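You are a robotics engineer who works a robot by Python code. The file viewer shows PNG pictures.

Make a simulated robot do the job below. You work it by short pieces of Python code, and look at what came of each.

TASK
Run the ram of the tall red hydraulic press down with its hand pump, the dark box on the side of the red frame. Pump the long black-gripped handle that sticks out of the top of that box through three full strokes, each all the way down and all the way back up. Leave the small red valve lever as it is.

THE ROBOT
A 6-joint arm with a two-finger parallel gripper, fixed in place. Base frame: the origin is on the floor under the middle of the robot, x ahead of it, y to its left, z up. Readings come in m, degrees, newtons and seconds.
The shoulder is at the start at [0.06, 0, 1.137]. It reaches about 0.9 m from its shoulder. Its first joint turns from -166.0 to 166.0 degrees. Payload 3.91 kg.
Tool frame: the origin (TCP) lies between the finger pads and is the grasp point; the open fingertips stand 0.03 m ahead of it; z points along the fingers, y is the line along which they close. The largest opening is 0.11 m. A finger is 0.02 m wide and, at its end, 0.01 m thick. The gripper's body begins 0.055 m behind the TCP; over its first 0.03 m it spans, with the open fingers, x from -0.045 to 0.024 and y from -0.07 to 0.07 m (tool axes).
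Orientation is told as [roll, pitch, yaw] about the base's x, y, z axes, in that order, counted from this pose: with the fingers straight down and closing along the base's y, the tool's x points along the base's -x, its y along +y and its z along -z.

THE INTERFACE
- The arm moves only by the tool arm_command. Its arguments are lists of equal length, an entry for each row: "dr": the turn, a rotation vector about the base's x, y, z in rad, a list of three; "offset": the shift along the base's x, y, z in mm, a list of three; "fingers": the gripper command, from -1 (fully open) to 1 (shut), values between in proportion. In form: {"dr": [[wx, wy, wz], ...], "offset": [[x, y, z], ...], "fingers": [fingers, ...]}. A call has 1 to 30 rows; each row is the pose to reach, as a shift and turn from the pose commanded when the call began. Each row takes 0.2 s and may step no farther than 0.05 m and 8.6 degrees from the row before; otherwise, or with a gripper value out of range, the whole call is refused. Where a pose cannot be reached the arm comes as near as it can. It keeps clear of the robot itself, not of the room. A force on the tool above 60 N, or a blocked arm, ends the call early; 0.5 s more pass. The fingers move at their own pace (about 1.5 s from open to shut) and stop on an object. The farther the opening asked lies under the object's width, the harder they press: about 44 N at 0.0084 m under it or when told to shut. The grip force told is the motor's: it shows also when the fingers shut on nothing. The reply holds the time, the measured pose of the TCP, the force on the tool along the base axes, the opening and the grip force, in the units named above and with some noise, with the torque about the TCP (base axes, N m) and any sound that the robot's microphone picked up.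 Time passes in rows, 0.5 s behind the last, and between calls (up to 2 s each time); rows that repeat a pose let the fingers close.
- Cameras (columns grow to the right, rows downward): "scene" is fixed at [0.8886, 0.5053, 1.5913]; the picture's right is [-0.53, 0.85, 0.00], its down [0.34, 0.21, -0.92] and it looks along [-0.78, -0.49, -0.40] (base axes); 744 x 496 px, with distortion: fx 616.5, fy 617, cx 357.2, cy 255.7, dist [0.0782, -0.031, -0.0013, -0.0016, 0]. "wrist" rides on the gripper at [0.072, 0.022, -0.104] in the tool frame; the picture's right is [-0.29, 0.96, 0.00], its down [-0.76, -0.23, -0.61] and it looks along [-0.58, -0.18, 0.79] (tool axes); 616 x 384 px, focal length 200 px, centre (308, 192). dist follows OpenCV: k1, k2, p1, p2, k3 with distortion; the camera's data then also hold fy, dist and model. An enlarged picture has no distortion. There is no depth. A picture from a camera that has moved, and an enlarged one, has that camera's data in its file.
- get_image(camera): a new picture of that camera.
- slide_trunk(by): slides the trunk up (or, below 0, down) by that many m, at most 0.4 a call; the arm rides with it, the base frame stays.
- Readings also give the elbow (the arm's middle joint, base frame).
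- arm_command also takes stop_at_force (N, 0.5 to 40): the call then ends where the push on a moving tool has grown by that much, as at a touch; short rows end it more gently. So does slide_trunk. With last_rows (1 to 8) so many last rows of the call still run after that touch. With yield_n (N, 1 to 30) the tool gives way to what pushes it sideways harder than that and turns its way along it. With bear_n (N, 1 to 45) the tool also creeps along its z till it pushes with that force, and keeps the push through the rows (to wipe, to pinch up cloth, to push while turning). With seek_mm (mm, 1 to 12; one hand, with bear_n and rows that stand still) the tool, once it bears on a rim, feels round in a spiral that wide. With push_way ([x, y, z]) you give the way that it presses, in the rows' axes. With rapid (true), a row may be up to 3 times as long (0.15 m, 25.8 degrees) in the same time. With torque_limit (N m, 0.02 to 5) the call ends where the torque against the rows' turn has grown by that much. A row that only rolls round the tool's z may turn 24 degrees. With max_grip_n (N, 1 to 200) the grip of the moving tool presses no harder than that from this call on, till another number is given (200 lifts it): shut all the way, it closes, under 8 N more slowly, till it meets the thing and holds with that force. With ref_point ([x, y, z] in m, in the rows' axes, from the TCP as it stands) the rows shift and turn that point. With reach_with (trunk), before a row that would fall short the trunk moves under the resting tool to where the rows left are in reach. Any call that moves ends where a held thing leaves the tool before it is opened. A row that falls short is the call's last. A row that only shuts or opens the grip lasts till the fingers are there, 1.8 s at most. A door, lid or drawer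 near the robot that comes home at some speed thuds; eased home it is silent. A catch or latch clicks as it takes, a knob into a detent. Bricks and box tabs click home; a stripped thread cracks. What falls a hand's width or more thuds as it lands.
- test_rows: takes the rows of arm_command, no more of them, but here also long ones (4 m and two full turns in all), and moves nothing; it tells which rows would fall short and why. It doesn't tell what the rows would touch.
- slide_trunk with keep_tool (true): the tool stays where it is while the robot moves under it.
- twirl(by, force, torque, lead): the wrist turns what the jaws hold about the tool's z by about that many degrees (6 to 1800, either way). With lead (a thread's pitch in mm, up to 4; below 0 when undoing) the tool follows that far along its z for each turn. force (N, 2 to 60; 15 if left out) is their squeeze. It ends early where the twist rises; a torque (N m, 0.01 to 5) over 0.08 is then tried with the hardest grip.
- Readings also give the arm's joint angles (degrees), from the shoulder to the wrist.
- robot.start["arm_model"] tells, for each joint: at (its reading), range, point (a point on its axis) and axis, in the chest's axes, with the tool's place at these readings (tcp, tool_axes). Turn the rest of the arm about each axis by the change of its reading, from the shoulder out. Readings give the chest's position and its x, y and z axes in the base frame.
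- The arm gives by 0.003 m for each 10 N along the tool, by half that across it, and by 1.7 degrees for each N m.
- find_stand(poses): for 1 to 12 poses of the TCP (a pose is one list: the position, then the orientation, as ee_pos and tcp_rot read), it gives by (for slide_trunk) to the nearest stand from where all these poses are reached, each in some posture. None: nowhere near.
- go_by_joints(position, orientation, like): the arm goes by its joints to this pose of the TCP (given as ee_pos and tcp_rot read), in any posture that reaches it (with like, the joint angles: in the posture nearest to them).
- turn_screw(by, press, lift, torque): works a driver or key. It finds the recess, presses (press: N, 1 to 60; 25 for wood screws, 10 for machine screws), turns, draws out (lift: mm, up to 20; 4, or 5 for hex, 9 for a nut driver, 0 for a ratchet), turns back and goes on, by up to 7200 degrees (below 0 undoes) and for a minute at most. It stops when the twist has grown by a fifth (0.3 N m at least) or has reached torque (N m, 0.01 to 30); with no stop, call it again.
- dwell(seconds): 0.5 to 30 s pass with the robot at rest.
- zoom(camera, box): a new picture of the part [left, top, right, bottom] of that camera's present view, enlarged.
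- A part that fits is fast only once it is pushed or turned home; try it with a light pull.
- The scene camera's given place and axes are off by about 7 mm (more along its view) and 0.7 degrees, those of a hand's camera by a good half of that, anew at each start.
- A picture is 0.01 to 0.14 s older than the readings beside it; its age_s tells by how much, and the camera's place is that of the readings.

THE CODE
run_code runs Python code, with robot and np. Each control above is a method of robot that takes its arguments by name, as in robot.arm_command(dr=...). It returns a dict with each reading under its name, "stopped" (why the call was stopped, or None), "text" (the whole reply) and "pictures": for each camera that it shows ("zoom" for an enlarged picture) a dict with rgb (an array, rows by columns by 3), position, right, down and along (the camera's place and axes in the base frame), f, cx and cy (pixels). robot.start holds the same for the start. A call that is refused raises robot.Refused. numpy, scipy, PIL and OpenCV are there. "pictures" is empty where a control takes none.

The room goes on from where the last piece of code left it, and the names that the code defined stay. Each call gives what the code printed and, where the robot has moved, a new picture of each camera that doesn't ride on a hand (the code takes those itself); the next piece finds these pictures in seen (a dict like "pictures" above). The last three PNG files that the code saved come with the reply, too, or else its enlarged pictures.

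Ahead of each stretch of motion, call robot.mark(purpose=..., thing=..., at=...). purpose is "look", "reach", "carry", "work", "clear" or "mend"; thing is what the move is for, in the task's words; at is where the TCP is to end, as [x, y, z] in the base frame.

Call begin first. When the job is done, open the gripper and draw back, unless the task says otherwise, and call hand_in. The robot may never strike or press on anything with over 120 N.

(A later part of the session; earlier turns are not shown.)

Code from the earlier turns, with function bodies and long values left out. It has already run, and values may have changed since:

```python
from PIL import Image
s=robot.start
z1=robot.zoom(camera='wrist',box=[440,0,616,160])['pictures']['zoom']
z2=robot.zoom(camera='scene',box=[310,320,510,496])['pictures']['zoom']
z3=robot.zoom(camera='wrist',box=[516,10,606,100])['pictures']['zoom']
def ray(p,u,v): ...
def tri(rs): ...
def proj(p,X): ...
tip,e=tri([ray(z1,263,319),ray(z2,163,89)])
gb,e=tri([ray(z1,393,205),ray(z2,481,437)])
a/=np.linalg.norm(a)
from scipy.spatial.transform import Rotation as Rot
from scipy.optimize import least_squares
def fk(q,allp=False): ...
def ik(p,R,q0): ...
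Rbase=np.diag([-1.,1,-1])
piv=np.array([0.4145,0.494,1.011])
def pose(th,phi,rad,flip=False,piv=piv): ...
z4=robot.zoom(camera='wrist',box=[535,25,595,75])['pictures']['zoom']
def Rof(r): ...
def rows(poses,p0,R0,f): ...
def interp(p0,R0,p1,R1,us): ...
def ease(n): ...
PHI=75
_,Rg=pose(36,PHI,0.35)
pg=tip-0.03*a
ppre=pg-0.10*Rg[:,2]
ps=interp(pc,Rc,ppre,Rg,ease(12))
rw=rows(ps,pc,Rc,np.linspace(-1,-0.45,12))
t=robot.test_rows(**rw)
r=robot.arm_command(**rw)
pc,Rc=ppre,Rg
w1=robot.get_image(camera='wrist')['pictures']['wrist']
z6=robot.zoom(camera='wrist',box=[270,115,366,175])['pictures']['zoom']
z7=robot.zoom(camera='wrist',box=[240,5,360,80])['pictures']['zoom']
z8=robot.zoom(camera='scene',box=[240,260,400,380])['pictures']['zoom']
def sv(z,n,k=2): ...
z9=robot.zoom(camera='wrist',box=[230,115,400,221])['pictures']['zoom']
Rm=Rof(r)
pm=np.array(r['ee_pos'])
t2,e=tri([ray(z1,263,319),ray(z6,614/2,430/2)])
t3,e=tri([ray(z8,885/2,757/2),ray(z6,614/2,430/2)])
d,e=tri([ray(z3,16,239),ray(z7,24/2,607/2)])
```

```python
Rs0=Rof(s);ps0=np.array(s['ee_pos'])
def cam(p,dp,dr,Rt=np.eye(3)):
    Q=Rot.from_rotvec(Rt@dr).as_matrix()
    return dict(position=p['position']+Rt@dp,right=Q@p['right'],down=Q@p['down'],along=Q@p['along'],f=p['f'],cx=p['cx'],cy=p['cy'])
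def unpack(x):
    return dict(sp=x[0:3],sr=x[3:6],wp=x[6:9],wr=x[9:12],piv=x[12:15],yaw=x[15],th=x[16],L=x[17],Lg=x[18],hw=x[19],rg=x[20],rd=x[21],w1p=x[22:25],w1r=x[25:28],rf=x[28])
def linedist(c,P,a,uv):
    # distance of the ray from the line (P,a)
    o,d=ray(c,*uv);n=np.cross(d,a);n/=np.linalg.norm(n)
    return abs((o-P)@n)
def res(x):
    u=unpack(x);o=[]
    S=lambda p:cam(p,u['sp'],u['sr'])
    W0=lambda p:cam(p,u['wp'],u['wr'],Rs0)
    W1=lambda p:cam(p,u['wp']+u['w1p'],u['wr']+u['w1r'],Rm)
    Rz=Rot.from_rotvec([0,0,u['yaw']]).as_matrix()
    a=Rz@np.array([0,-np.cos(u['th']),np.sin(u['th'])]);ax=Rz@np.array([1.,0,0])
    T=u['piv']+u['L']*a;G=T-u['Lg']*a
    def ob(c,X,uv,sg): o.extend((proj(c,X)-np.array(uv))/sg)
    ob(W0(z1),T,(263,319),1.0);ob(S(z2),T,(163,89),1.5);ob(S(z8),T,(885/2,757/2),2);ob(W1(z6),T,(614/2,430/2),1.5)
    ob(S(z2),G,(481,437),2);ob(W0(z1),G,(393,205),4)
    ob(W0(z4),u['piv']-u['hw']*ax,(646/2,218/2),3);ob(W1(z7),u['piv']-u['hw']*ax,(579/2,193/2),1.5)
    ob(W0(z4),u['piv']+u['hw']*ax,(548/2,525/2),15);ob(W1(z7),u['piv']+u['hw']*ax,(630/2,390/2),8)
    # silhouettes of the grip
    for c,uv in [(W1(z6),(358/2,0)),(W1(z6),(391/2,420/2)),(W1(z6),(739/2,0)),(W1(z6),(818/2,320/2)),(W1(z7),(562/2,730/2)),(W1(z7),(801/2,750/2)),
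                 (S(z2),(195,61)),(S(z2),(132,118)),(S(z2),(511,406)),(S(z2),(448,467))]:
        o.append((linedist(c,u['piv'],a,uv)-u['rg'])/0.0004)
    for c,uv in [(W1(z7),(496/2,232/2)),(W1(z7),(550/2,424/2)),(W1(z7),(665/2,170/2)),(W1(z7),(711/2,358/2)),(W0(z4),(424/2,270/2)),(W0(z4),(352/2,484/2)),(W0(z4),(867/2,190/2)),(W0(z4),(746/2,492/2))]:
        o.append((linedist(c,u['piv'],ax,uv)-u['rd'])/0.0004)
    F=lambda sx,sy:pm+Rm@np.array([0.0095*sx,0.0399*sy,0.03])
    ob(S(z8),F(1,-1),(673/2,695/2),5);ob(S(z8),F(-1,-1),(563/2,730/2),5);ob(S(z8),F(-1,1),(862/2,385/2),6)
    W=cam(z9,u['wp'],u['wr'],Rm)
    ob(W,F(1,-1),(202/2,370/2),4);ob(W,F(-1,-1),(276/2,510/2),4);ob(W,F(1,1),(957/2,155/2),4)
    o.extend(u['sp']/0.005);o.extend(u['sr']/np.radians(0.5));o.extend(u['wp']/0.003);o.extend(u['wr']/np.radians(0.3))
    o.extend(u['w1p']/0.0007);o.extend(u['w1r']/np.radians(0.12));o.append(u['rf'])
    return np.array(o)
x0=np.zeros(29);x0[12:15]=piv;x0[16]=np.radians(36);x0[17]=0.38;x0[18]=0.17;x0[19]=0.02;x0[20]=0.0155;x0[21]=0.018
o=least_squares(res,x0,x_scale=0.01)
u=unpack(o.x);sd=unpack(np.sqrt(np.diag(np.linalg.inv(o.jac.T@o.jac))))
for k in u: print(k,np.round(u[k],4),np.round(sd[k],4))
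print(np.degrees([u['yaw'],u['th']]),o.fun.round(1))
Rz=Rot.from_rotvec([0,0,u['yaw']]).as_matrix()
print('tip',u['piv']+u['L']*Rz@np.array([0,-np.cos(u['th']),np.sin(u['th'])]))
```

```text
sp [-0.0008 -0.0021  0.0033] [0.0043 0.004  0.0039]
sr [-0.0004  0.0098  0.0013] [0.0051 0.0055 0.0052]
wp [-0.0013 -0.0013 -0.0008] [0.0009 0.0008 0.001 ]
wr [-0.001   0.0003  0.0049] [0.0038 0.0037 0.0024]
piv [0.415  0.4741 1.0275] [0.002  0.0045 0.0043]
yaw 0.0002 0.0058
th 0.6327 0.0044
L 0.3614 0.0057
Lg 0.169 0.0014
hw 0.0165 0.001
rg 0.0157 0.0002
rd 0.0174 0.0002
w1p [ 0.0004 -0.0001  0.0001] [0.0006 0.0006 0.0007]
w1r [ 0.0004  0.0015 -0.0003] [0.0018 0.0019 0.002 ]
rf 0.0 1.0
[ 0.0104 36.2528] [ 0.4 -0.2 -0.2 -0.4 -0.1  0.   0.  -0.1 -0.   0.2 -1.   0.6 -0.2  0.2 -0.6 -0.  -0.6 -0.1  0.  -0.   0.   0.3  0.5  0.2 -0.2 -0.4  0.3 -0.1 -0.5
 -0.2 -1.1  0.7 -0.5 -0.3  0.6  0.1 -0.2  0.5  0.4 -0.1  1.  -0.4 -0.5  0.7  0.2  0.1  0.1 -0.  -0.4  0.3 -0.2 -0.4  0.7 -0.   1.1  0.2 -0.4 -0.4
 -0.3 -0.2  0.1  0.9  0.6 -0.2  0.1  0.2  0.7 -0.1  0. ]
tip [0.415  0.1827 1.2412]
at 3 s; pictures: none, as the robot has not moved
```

```python
PIV=u['piv'].copy();TH0=np.degrees(u['th']);RAD=u['L']-0.030
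pg,Rg=pose(TH0,PHI,RAD,piv=PIV)
pc=np.array(r['ee_pos'])
ps=interp(pc,Rc,pg,Rg,ease(7))+[(pg,Rg)]
fs=list(np.linspace(-0.45,0.0,7))+[1]
robot.mark(purpose='reach',thing='black-gripped pump handle',at=pg.tolist())
r=robot.arm_command(**rows(ps,pc,Rc,fs));print(r['text'])
pc,Rc=pg,Rg
print(pg)
w2=robot.get_image(camera='wrist')['pictures']['wrist']
sv(w2,'w2')
zr0=robot.zoom(camera='scene',box=[644,220,744,496])['pictures']['zoom'];sv(zr0,'zr0')
```

```text
time_s: 5.2
ee_pos: [0.4135, 0.2091, 1.2222]
tcp_rot: [54.8, -8.9, -11.9]
ft_force: [0.7, 2.6, 4.6]
wrist_torque: [0.02, 0.02, 0.0]
grip_width: 0.0315
finger_force: 44.6
joint angles: [-9.1, 6.1, 0.0, 107.6, 63.1, 54.9, -17.2]
elbow: [0.0696, 0.0024, 1.5017]
joints allow a turn about the tool's z of: [190.0, -150.0]
trunk travel left (down, up): [-0.577, 0.013]
chest position: [0.0006, 0.0009, 1.1381]
chest axes: [[1.0, 0.0001, -0.0001], [-0.0001, 1.0, -0.0008], [0.0001, 0.0008, 1.0]]
[0.415  0.2069 1.2235]
at 5 s; pictures: scene, w2.png, zr0.png
```

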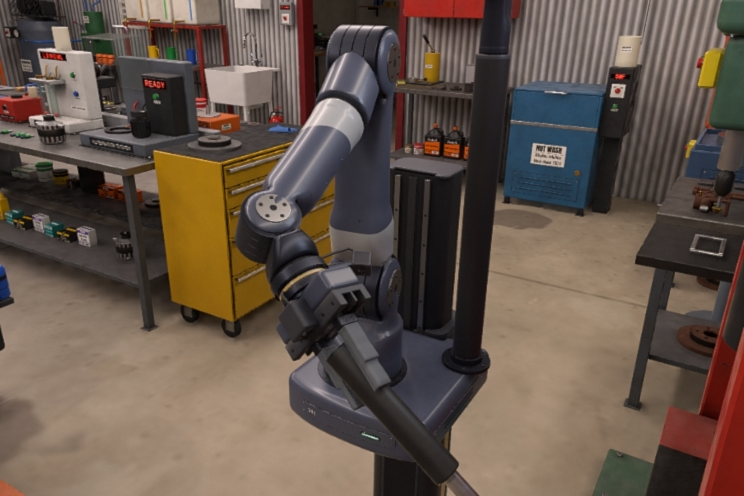

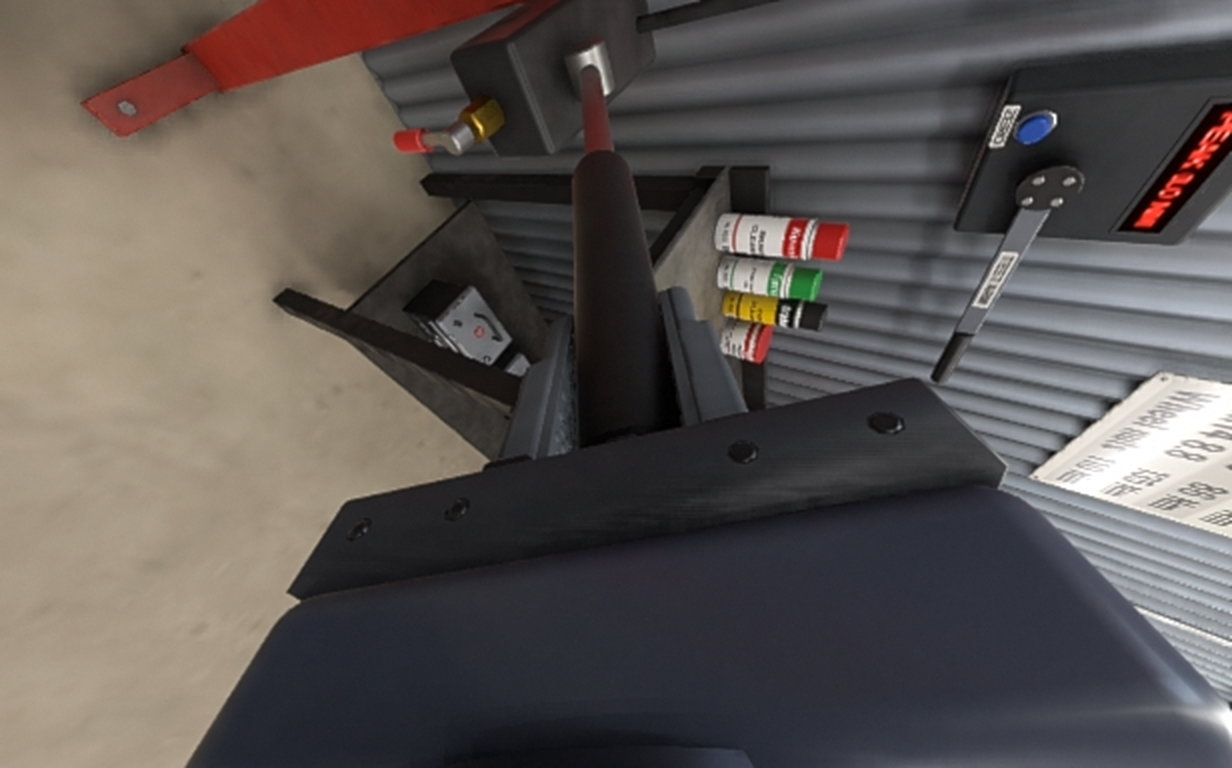

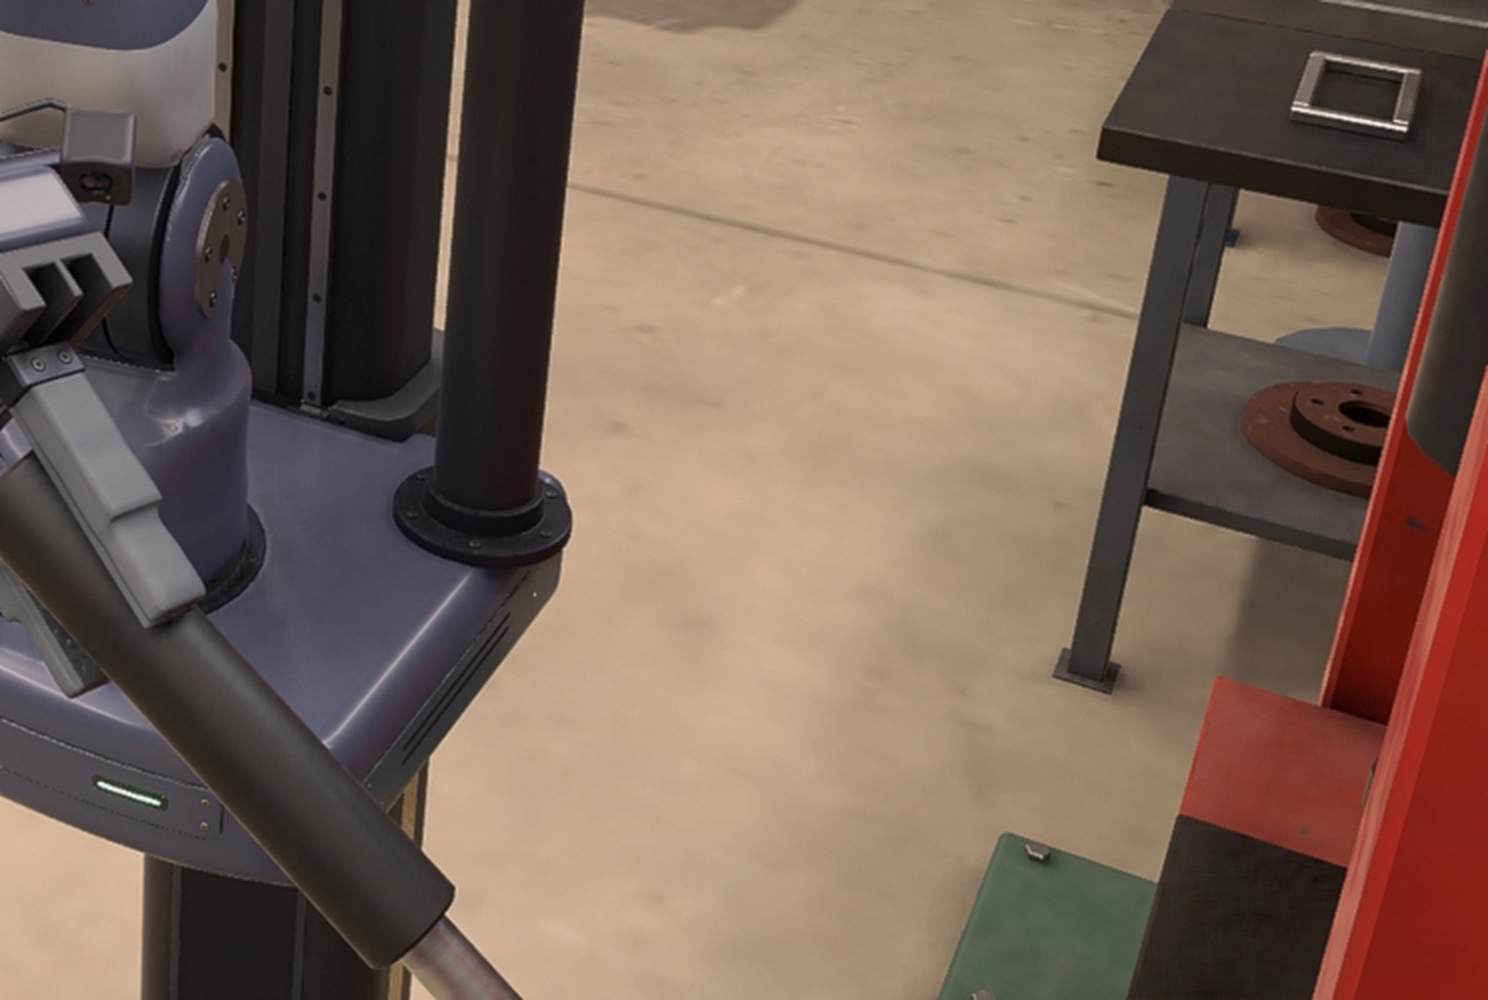

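```python
G0=np.array([0.4136,0.2098,1.2229]);RG0=Rg.copy()
def arc(th):
    Q=Rot.from_rotvec([np.radians(TH0-th),0,0]).as_matrix()
    return PIV+Q@(G0-PIV),Q@RG0
def state(r):
    d=np.array(r['ee_pos'])-PIV
    th=np.degrees(np.arctan2(d[2],-d[1]));t=np.radians(th)
    F=np.array(r['ft_force'])
    ft=F@np.array([0,np.sin(t),np.cos(t)]);fr=F@np.array([0,-np.cos(t),np.sin(t)])
    rot=np.degrees(Rot.from_matrix(Rof(r)@RG0.T).as_rotvec())
    print(f"t={r['time_s']} th={th:.2f} rad={np.hypot(d[1],d[2]):.4f} x={r['ee_pos'][0]:.4f} Ft={ft:.1f} Fr={fr:.1f} Fx={F[0]:.1f} rot={rot.round(1)} torque={r['wrist_torque']} w={r['grip_width']} stopped={r['stopped']}")
    return th,ft,fr
state(r)
pc,Rc=arc(TH0)
ths=np.linspace(TH0,20,9)[1:]
robot.mark(purpose='work',thing='pump handle, stroke 1 down',at=arc(2)[0].tolist())
r=robot.arm_command(**rows([arc(t) for t in ths],pc,Rc,1),stop_at_force=35);print(r['text']);state(r)
w3=robot.get_image(camera='wrist')['pictures']['wrist'];sv(w3,'w3')
zr=robot.zoom(camera='scene',box=[644,220,744,496])['pictures']['zoom'];sv(zr,'zr1')
```

```text
t=5.2 th=36.30 rad=0.3288 x=0.4135 Ft=5.2 Fr=0.6 Fx=0.7 rot=[ 0.1 -0.1  0.3] torque=[0.02, 0.02, 0.0] w=0.0315 stopped=None
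time_s: 9.5
ee_pos: [0.4137, 0.1638, 1.1417]
tcp_rot: [69.9, -5.6, -14.0]
ft_force: [-2.4, 4.2, 6.4]
wrist_torque: [-0.51, -0.07, -0.06]
grip_width: 0.0315
finger_force: 43.9
joint angles: [4.0, 21.5, 0.0, 117.9, 85.5, 67.3, -52.3]
elbow: [0.1621, -0.007, 1.4888]
joints allow a turn about the tool's z of: [220.0, -120.0]
trunk travel left (down, up): [-0.577, 0.013]
chest position: [0.0004, 0.0008, 1.1381]
chest axes: [[1.0, 0.0, 0.0], [0.0, 1.0, -0.0008], [0.0, 0.0008, 1.0]]
t=9.5 th=20.20 rad=0.3306 x=0.4137 Ft=7.5 Fr=-1.7 Fx=-2.4 rot=[15.4 -0.3  0.1] torque=[-0.51, -0.07, -0.06] w=0.0315 stopped=None
at 9 s; pictures: scene, w3.png, zr1.png
```

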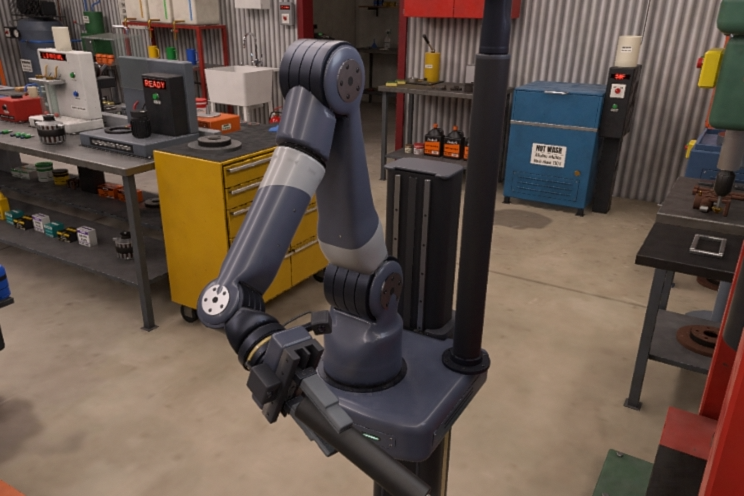

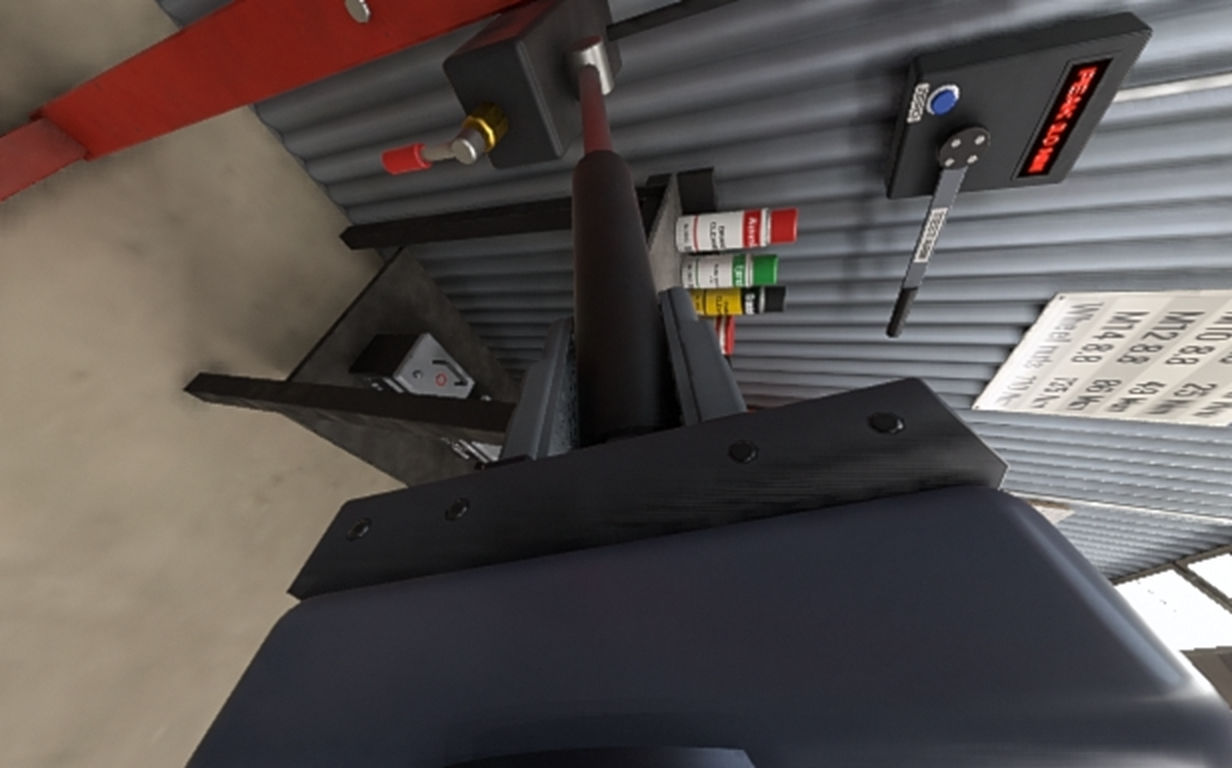

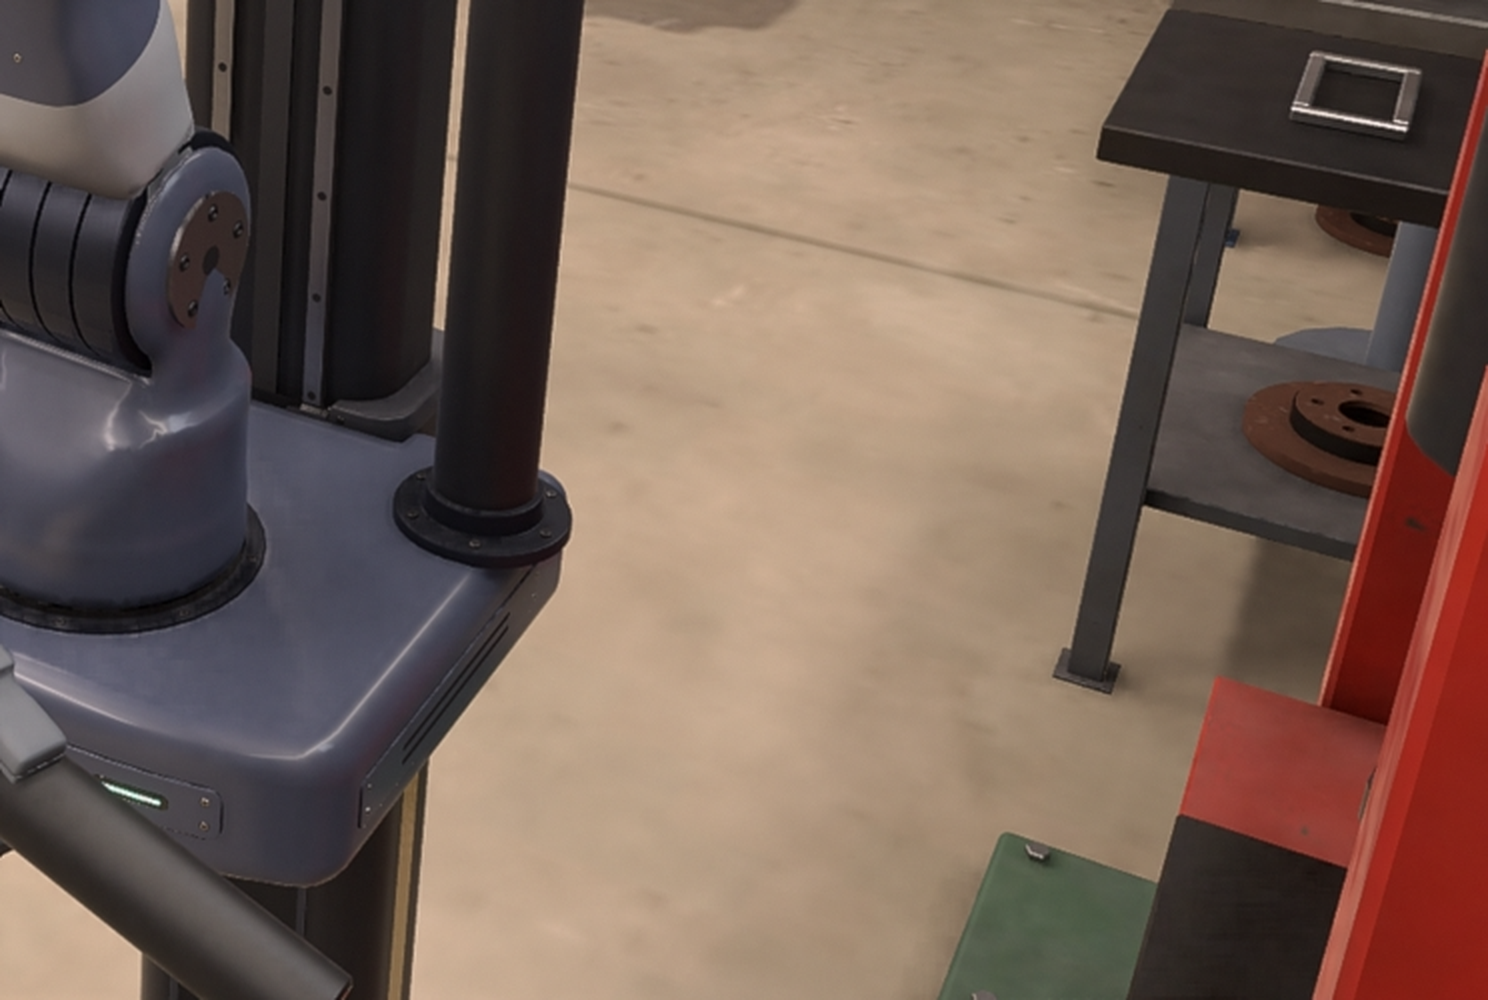

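```python
pc,Rc=arc(20)
A=np.array([0.2091,1.2222]);B=np.array([0.1638,1.1417])
ch=B-A;L=np.linalg.norm(ch);n=np.array([-ch[1],ch[0]])/L
for ang in (15.3,15.6,16.1):
    print(ang,(A+B)/2+n*L/2/np.tan(np.radians(ang/2)))
c=(A+B)/2+n*L/2/np.tan(np.radians(15.55/2))
PIV=np.array([0.415,c[0],c[1]])
d=G0-PIV;TH0=np.degrees(np.arctan2(d[2],-d[1]));print(PIV,TH0)
d=pc-PIV;thc=np.degrees(np.arctan2(d[2],-d[1]));print(thc,arc(thc)[0]-pc)
ths=np.arange(thc-1.5,-12,-1.5)
rw=rows([arc(t) for t in ths],pc,Rc,1)
print(robot.test_rows(**rw)['text'])
r=robot.arm_command(**rw,stop_at_force=16);print(r['text']);state(r)
w3=robot.get_image(camera='wrist')['pictures']['wrist'];sv(w3,'w3')
zr=robot.zoom(camera='scene',box=[644,220,744,496])['pictures']['zoom'];sv(zr,'zr1')
```

```text
15.3 [0.4861 1.0133]
15.6 [0.4803 1.0166]
16.1 [0.471  1.0218]
[0.415  0.4812 1.0161] 37.307535856545364
21.618992719420675 [ 0.     -0.0017  0.0007]
every row is in reach
time_s: 15.2
ee_pos: [0.4144, 0.1436, 1.0302]
tcp_rot: [88.5, -0.8, -15.0]
ft_force: [-1.1, 4.3, 12.2]
wrist_torque: [-0.37, 0.14, -0.02]
grip_width: 0.0315
finger_force: 43.8
joint angles: [10.4, 54.7, 0.0, 115.8, 94.3, 87.8, -81.3]
elbow: [0.3355, -0.052, 1.3716]
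joints allow a turn about the tool's z of: [250.0, -90.0]
trunk travel left (down, up): [-0.577, 0.013]
chest position: [0.0007, 0.0003, 1.138]
chest axes: [[1.0, -0.0003, -0.0002], [0.0003, 1.0, -0.0005], [0.0002, 0.0005, 1.0]]
stopped in row 15: the force on the tool changed by as much as was asked; the commanded pose now lies on the row's line, as far along as the tool got
t=15.2 th=2.40 rad=0.3379 x=0.4144 Ft=12.4 Fr=-3.8 Fx=-1.1 rot=[34.6 -0.4  0.1] torque=[-0.37, 0.14, -0.02] w=0.0315 stopped=stopped in row 15: the force on the tool changed by as much as was asked; the commanded pose now lies on the row's line, as far along as the tool got
at 15 s; pictures: scene, w3.png, zr1.png
```

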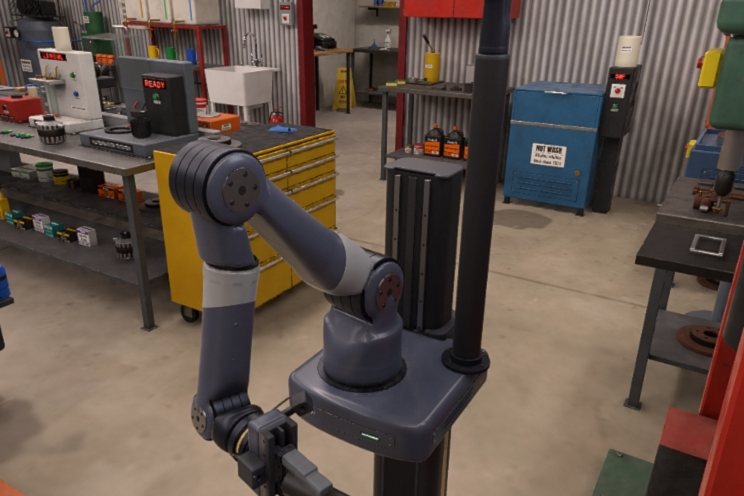

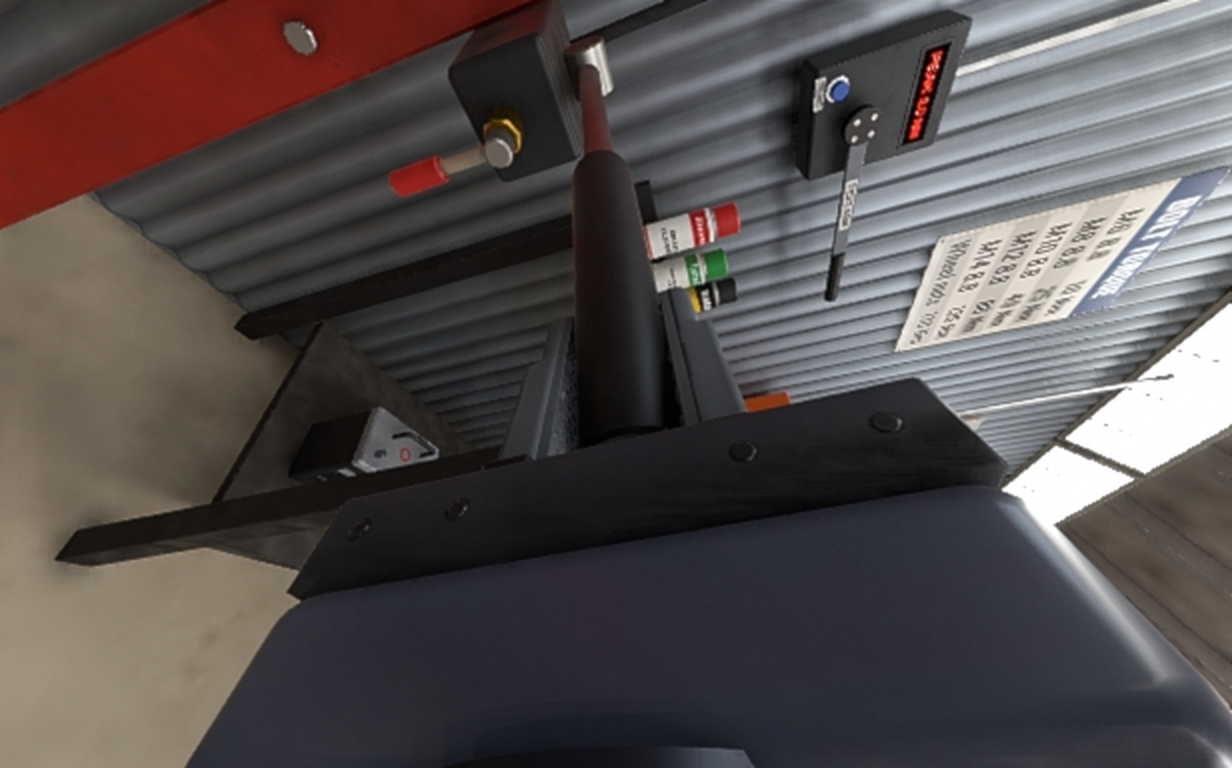

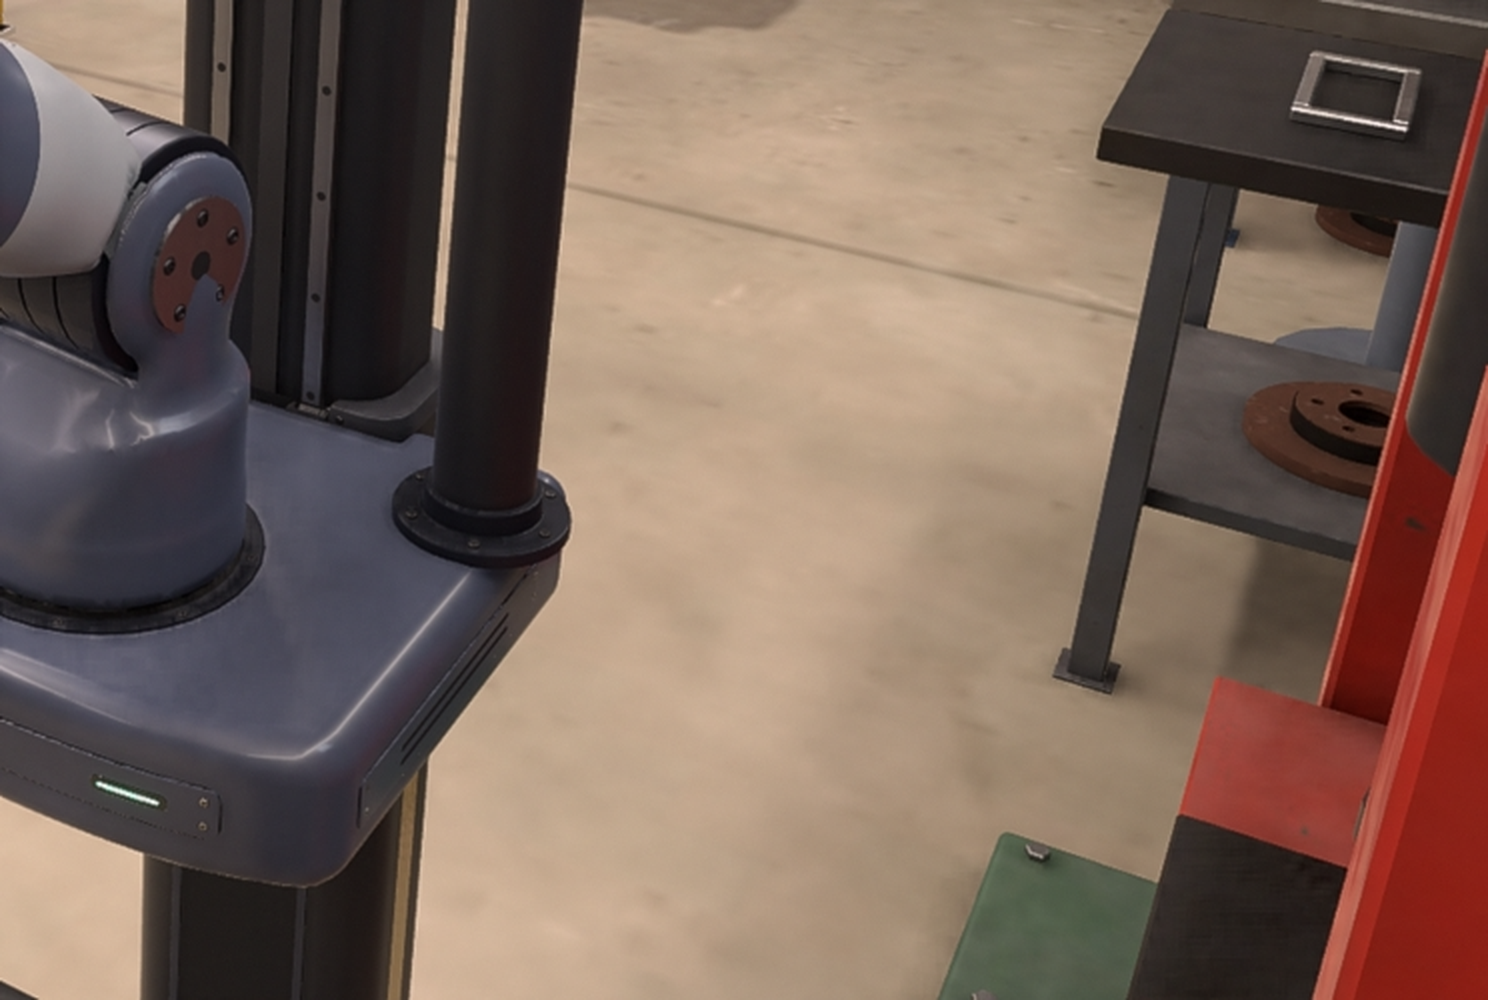

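```python
z=robot.zoom(camera='wrist',box=[190,0,350,100])['pictures']['zoom'];sv(z,'zb')
zs=robot.zoom(camera='scene',box=[664,280,744,440])['pictures']['zoom'];sv(zs,'zs1')
print(r['ee_pos'],arc(2.4)[0],arc(2.1)[0])
```

```text
[0.4144, 0.1436, 1.0302] [0.4136 0.1403 1.0304] [0.4136 0.1402 1.0286]
at 15 s; pictures: zb.png, zs1.png
```

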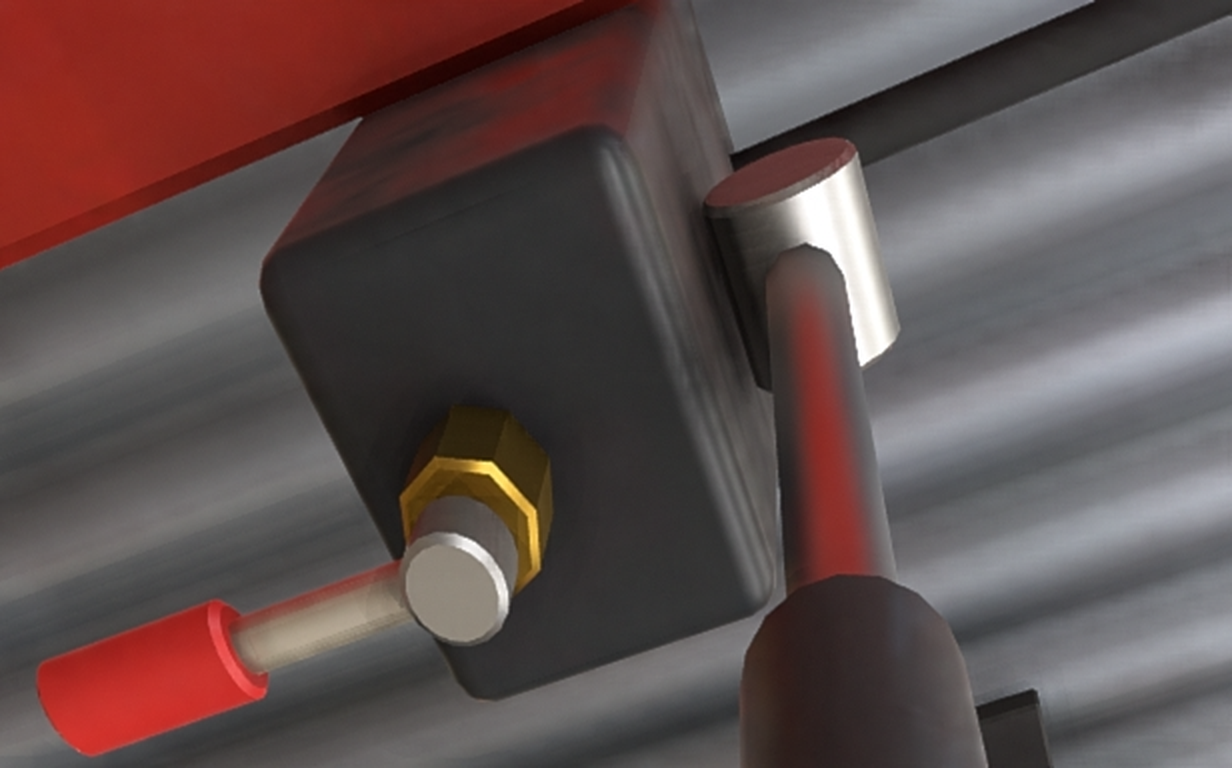

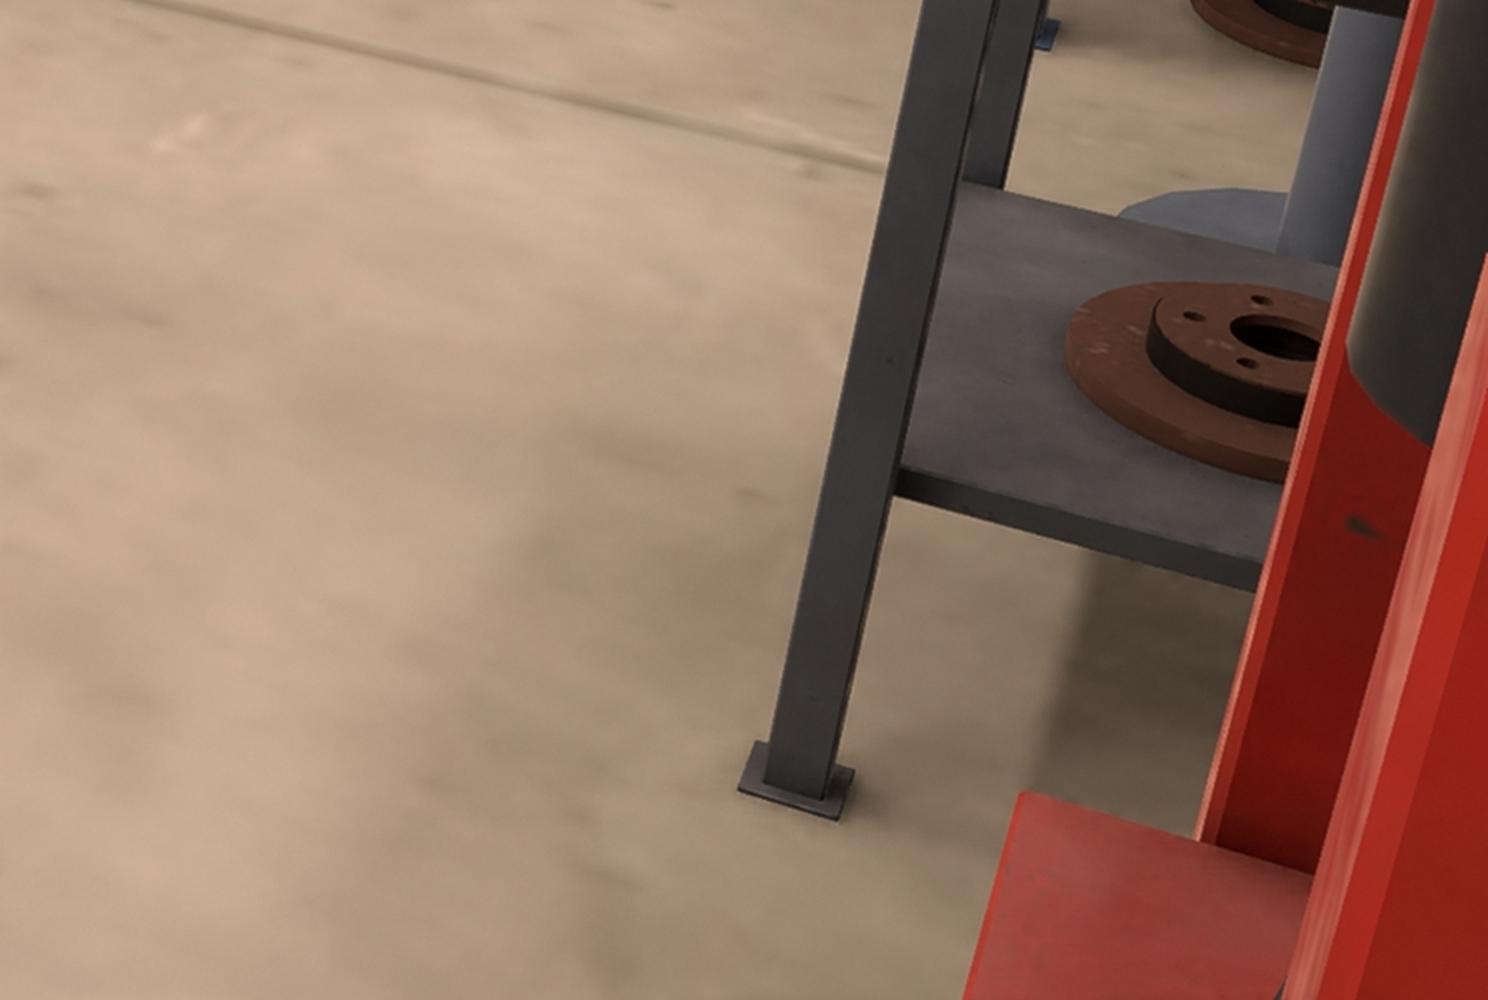

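```python
pc,Rc=arc(2.1);pc=pc+np.array([0,0.001,0])
M=np.array([[0.2091,1.2222,0.1],[0.1638,1.1417,15.4],[0.1436,1.0302,34.6]])
def f(x):
    o=[]
    for y,z,ro in M:
        d=np.array([x[0]-y,z-x[1]])
        o+= [(np.hypot(*d)-x[2])/0.0006,(np.degrees(np.arctan2(d[1],d[0]))+ro-x[3])/0.2]
    return o
o=least_squares(f,[0.48,1.02,0.34,37],x_scale=[.01,.01,.01,1]);print(o.x,o.fun)
PIV=np.array([0.415,o.x[0],o.x[1]]);RAD=o.x[2]
TH0=o.x[3]
G0=PIV+np.array([-0.0012,-RAD*np.cos(np.radians(TH0)),RAD*np.sin(np.radians(TH0))])
ang=lambda p:np.degrees(np.arctan2(p[2]-PIV[2],PIV[1]-p[1]))
TOP=ang([0,0.2091,1.2222]);BOT=ang(r['ee_pos']);thc=ang(pc)
print(TOP,BOT,thc,G0,arc(thc)[0]-pc)
def sweep(th_from,th_to,n=14):
    global pc,Rc,r
    u=np.arange(1,n+1)/n
    e=0.5-0.5*np.cos(np.pi*u)
    ps=[arc(th_from+(th_to-th_from)*k) for k in e]
    r=robot.arm_command(**rows(ps,pc,Rc,1))
    pc,Rc=ps[-1]
    return state(r)
robot.mark(purpose='work',thing='pump handle, stroke 1 up',at=arc(TOP)[0].tolist())
thc2=TOP+0.55
sweep(thc,thc2);thc=thc2
print(r['text'])
w3=robot.get_image(camera='wrist')['pictures']['wrist'];sv(w3,'w3')
zr=robot.zoom(camera='scene',box=[644,220,744,496])['pictures']['zoom'];sv(zr,'zr2')
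```

```text
[ 0.4844  1.0213  0.3415 36.105 ] [-0.9637  0.5872  1.7814 -0.5821 -0.8177 -0.0051]
36.12246925833648 1.5039988440048984 1.2212087334243746 [0.4138 0.2086 1.2225] [ 0.0002  0.0019 -0.    ]
t=18.2 th=35.99 rad=0.3418 x=0.4128 Ft=-6.8 Fr=2.1 Fx=-0.4 rot=[-0.1  0.  -0. ] torque=[0.07, 0.42, -0.12] w=0.0315 stopped=None
time_s: 18.2
ee_pos: [0.4128, 0.2079, 1.2221]
tcp_rot: [54.6, -8.8, -12.2]
ft_force: [-0.4, -5.7, -4.3]
wrist_torque: [0.07, 0.42, -0.12]
grip_width: 0.0315
finger_force: 44.0
joint angles: [-9.4, 6.0, 0.0, 107.5, 62.8, 54.8, -16.5]
elbow: [0.0677, -0.0015, 1.5039]
joints allow a turn about the tool's z of: [180.0, -150.0]
trunk travel left (down, up): [-0.577, 0.013]
chest position: [-0.0001, -0.0004, 1.1369]
chest axes: [[1.0, -0.0004, -0.0004], [0.0004, 1.0, 0.0002], [0.0004, -0.0002, 1.0]]
at 18 s; pictures: scene, w3.png, zr2.png
```

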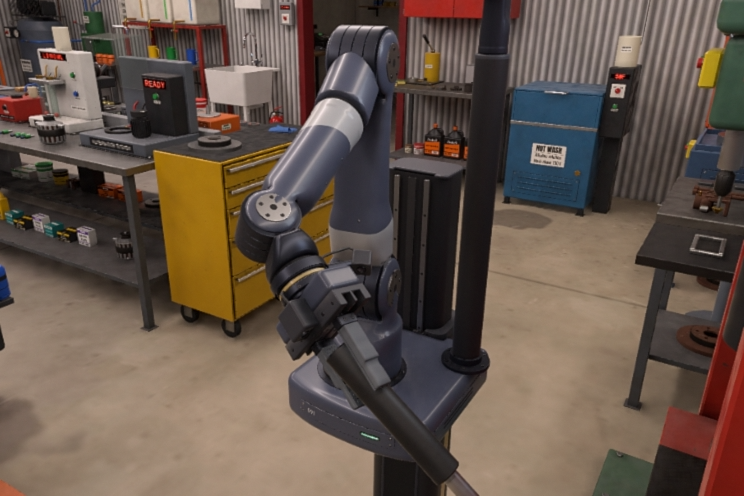

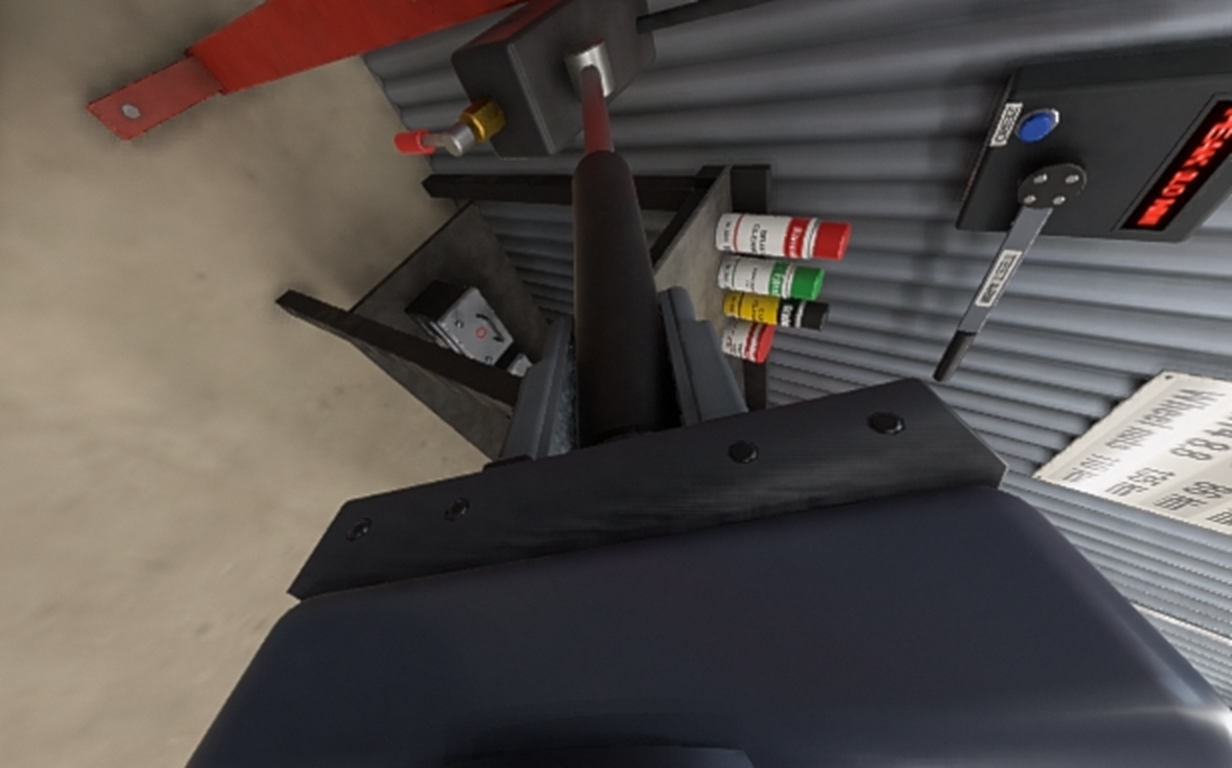

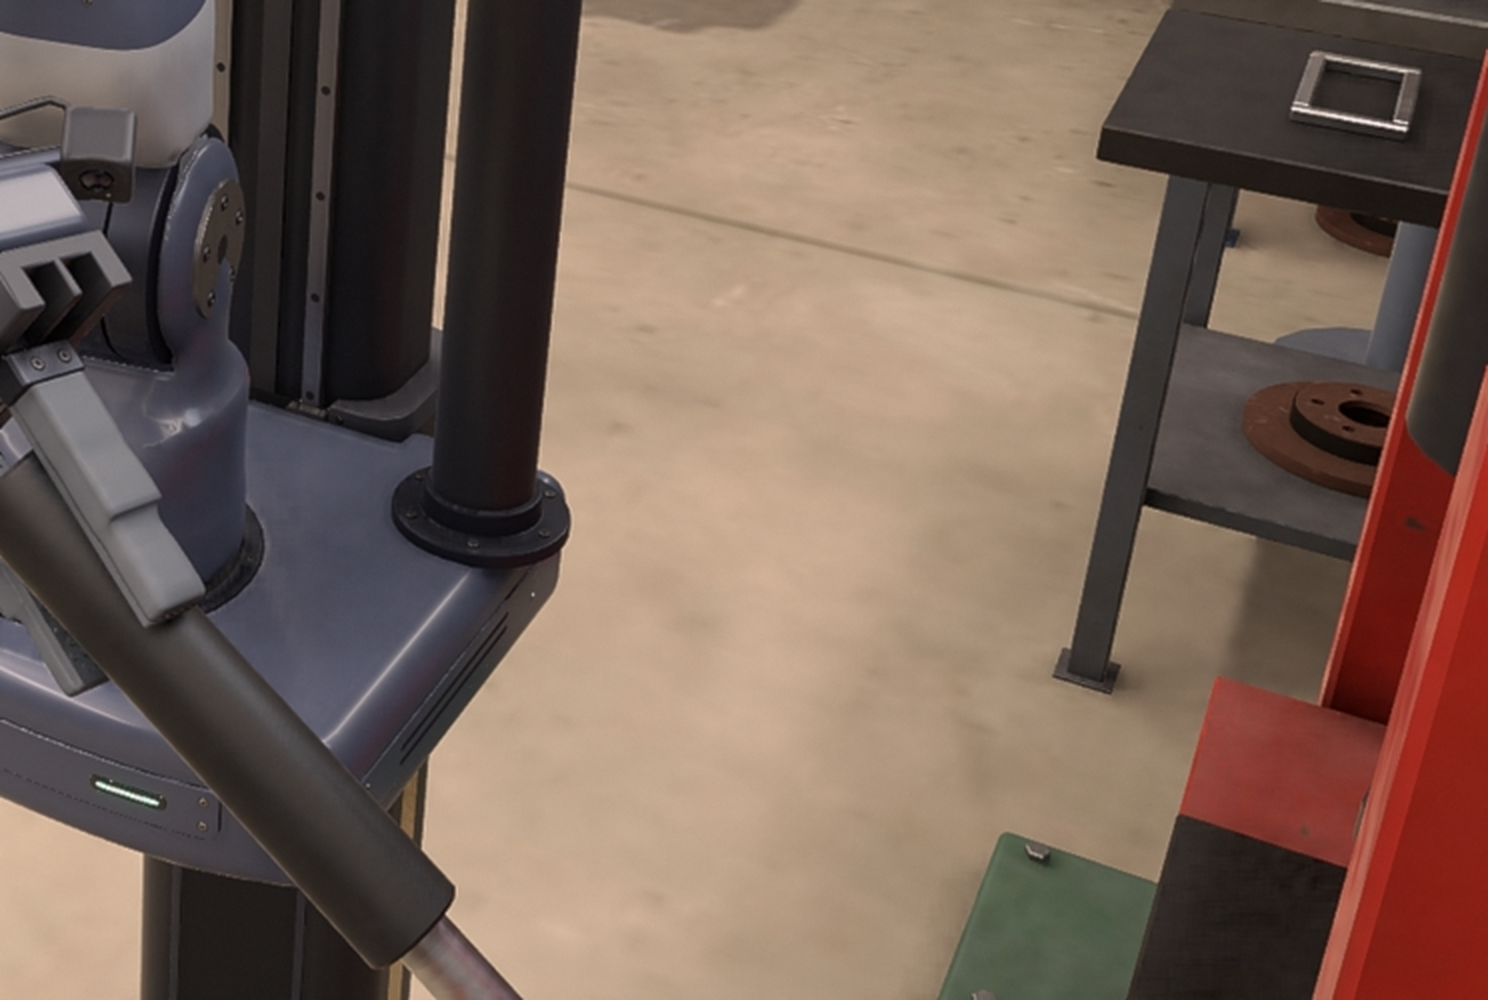

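```python
ths=thc+np.arange(1,25)*0.4
r=robot.arm_command(**rows([arc(t) for t in ths],pc,Rc,1),stop_at_force=10);print(r['text']);state(r)
```

```text
time_s: 19.3
ee_pos: [0.4128, 0.2079, 1.2221]
tcp_rot: [54.6, -8.8, -12.2]
ft_force: [-0.3, -4.8, -1.5]
wrist_torque: [0.52, -0.01, 0.02]
grip_width: 0.0315
finger_force: 43.9
joint angles: [-9.2, 6.1, 0.0, 107.5, 62.9, 54.8, -16.7]
elbow: [0.0672, 0.0021, 1.4985]
joints allow a turn about the tool's z of: [180.0, -150.0]
trunk travel left (down, up): [-0.577, 0.013]
chest position: [-0.0001, 0.0002, 1.1371]
chest axes: [[1.0, 0.0003, -0.0002], [-0.0003, 1.0, -0.0001], [0.0002, 0.0001, 1.0]]
stopped in row 3: the force on the tool changed by as much as was asked; the commanded pose now lies on the row's line, as far along as the tool got
t=19.3 th=35.99 rad=0.3418 x=0.4128 Ft=-4.0 Fr=3.0 Fx=-0.3 rot=[-0.1  0.  -0. ] torque=[0.52, -0.01, 0.02] w=0.0315 stopped=stopped in row 3: the force on the tool changed by as much as was asked; the commanded pose now lies on the row's line, as far along as the tool got
at 19 s; pictures: scene
```

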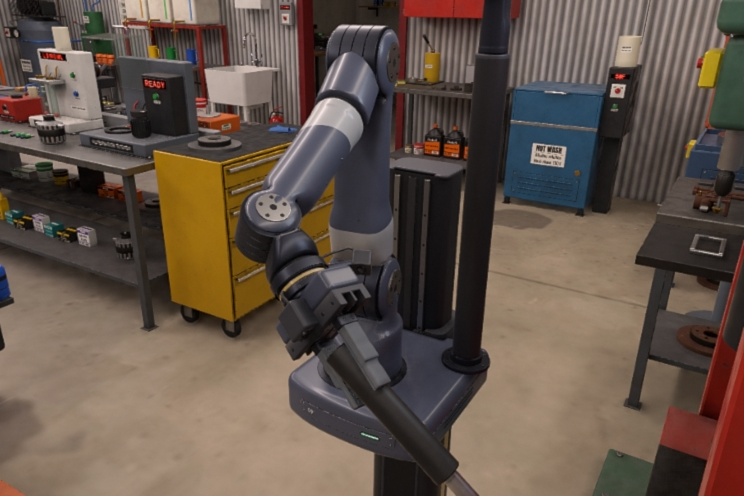

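```python
thc=36.6;pc,Rc=arc(thc)
LO,HI=0.9,37.0
robot.mark(purpose='work',thing='pump handle, stroke 2 down',at=arc(BOT)[0].tolist())
th,ft,fr=sweep(thc,LO);thc=LO
wb=robot.get_image(camera='wrist')['pictures']['wrist'];sv(wb,'wb2')
if th<1.75 and ft>11 and r['stopped'] is None:
    robot.mark(purpose='work',thing='pump handle, stroke 2 up',at=arc(TOP)[0].tolist())
    th,ft,fr=sweep(thc,HI);thc=HI
zr=robot.zoom(camera='scene',box=[644,220,744,496])['pictures']['zoom'];sv(zr,'zr3')
```

```text
t=22.5 th=1.55 rad=0.3416 x=0.4132 Ft=14.2 Fr=1.6 Fx=-0.9 rot=[34.7 -1.  -0. ] torque=[0.08, -0.3, 0.01] w=0.0315 stopped=None
t=25.6 th=36.08 rad=0.3421 x=0.4146 Ft=-15.1 Fr=0.9 Fx=0.4 rot=[-0.2  0.  -0. ] torque=[0.87, 0.18, 0.07] w=0.0315 stopped=None
at 26 s; pictures: scene, wb2.png, zr3.png
```

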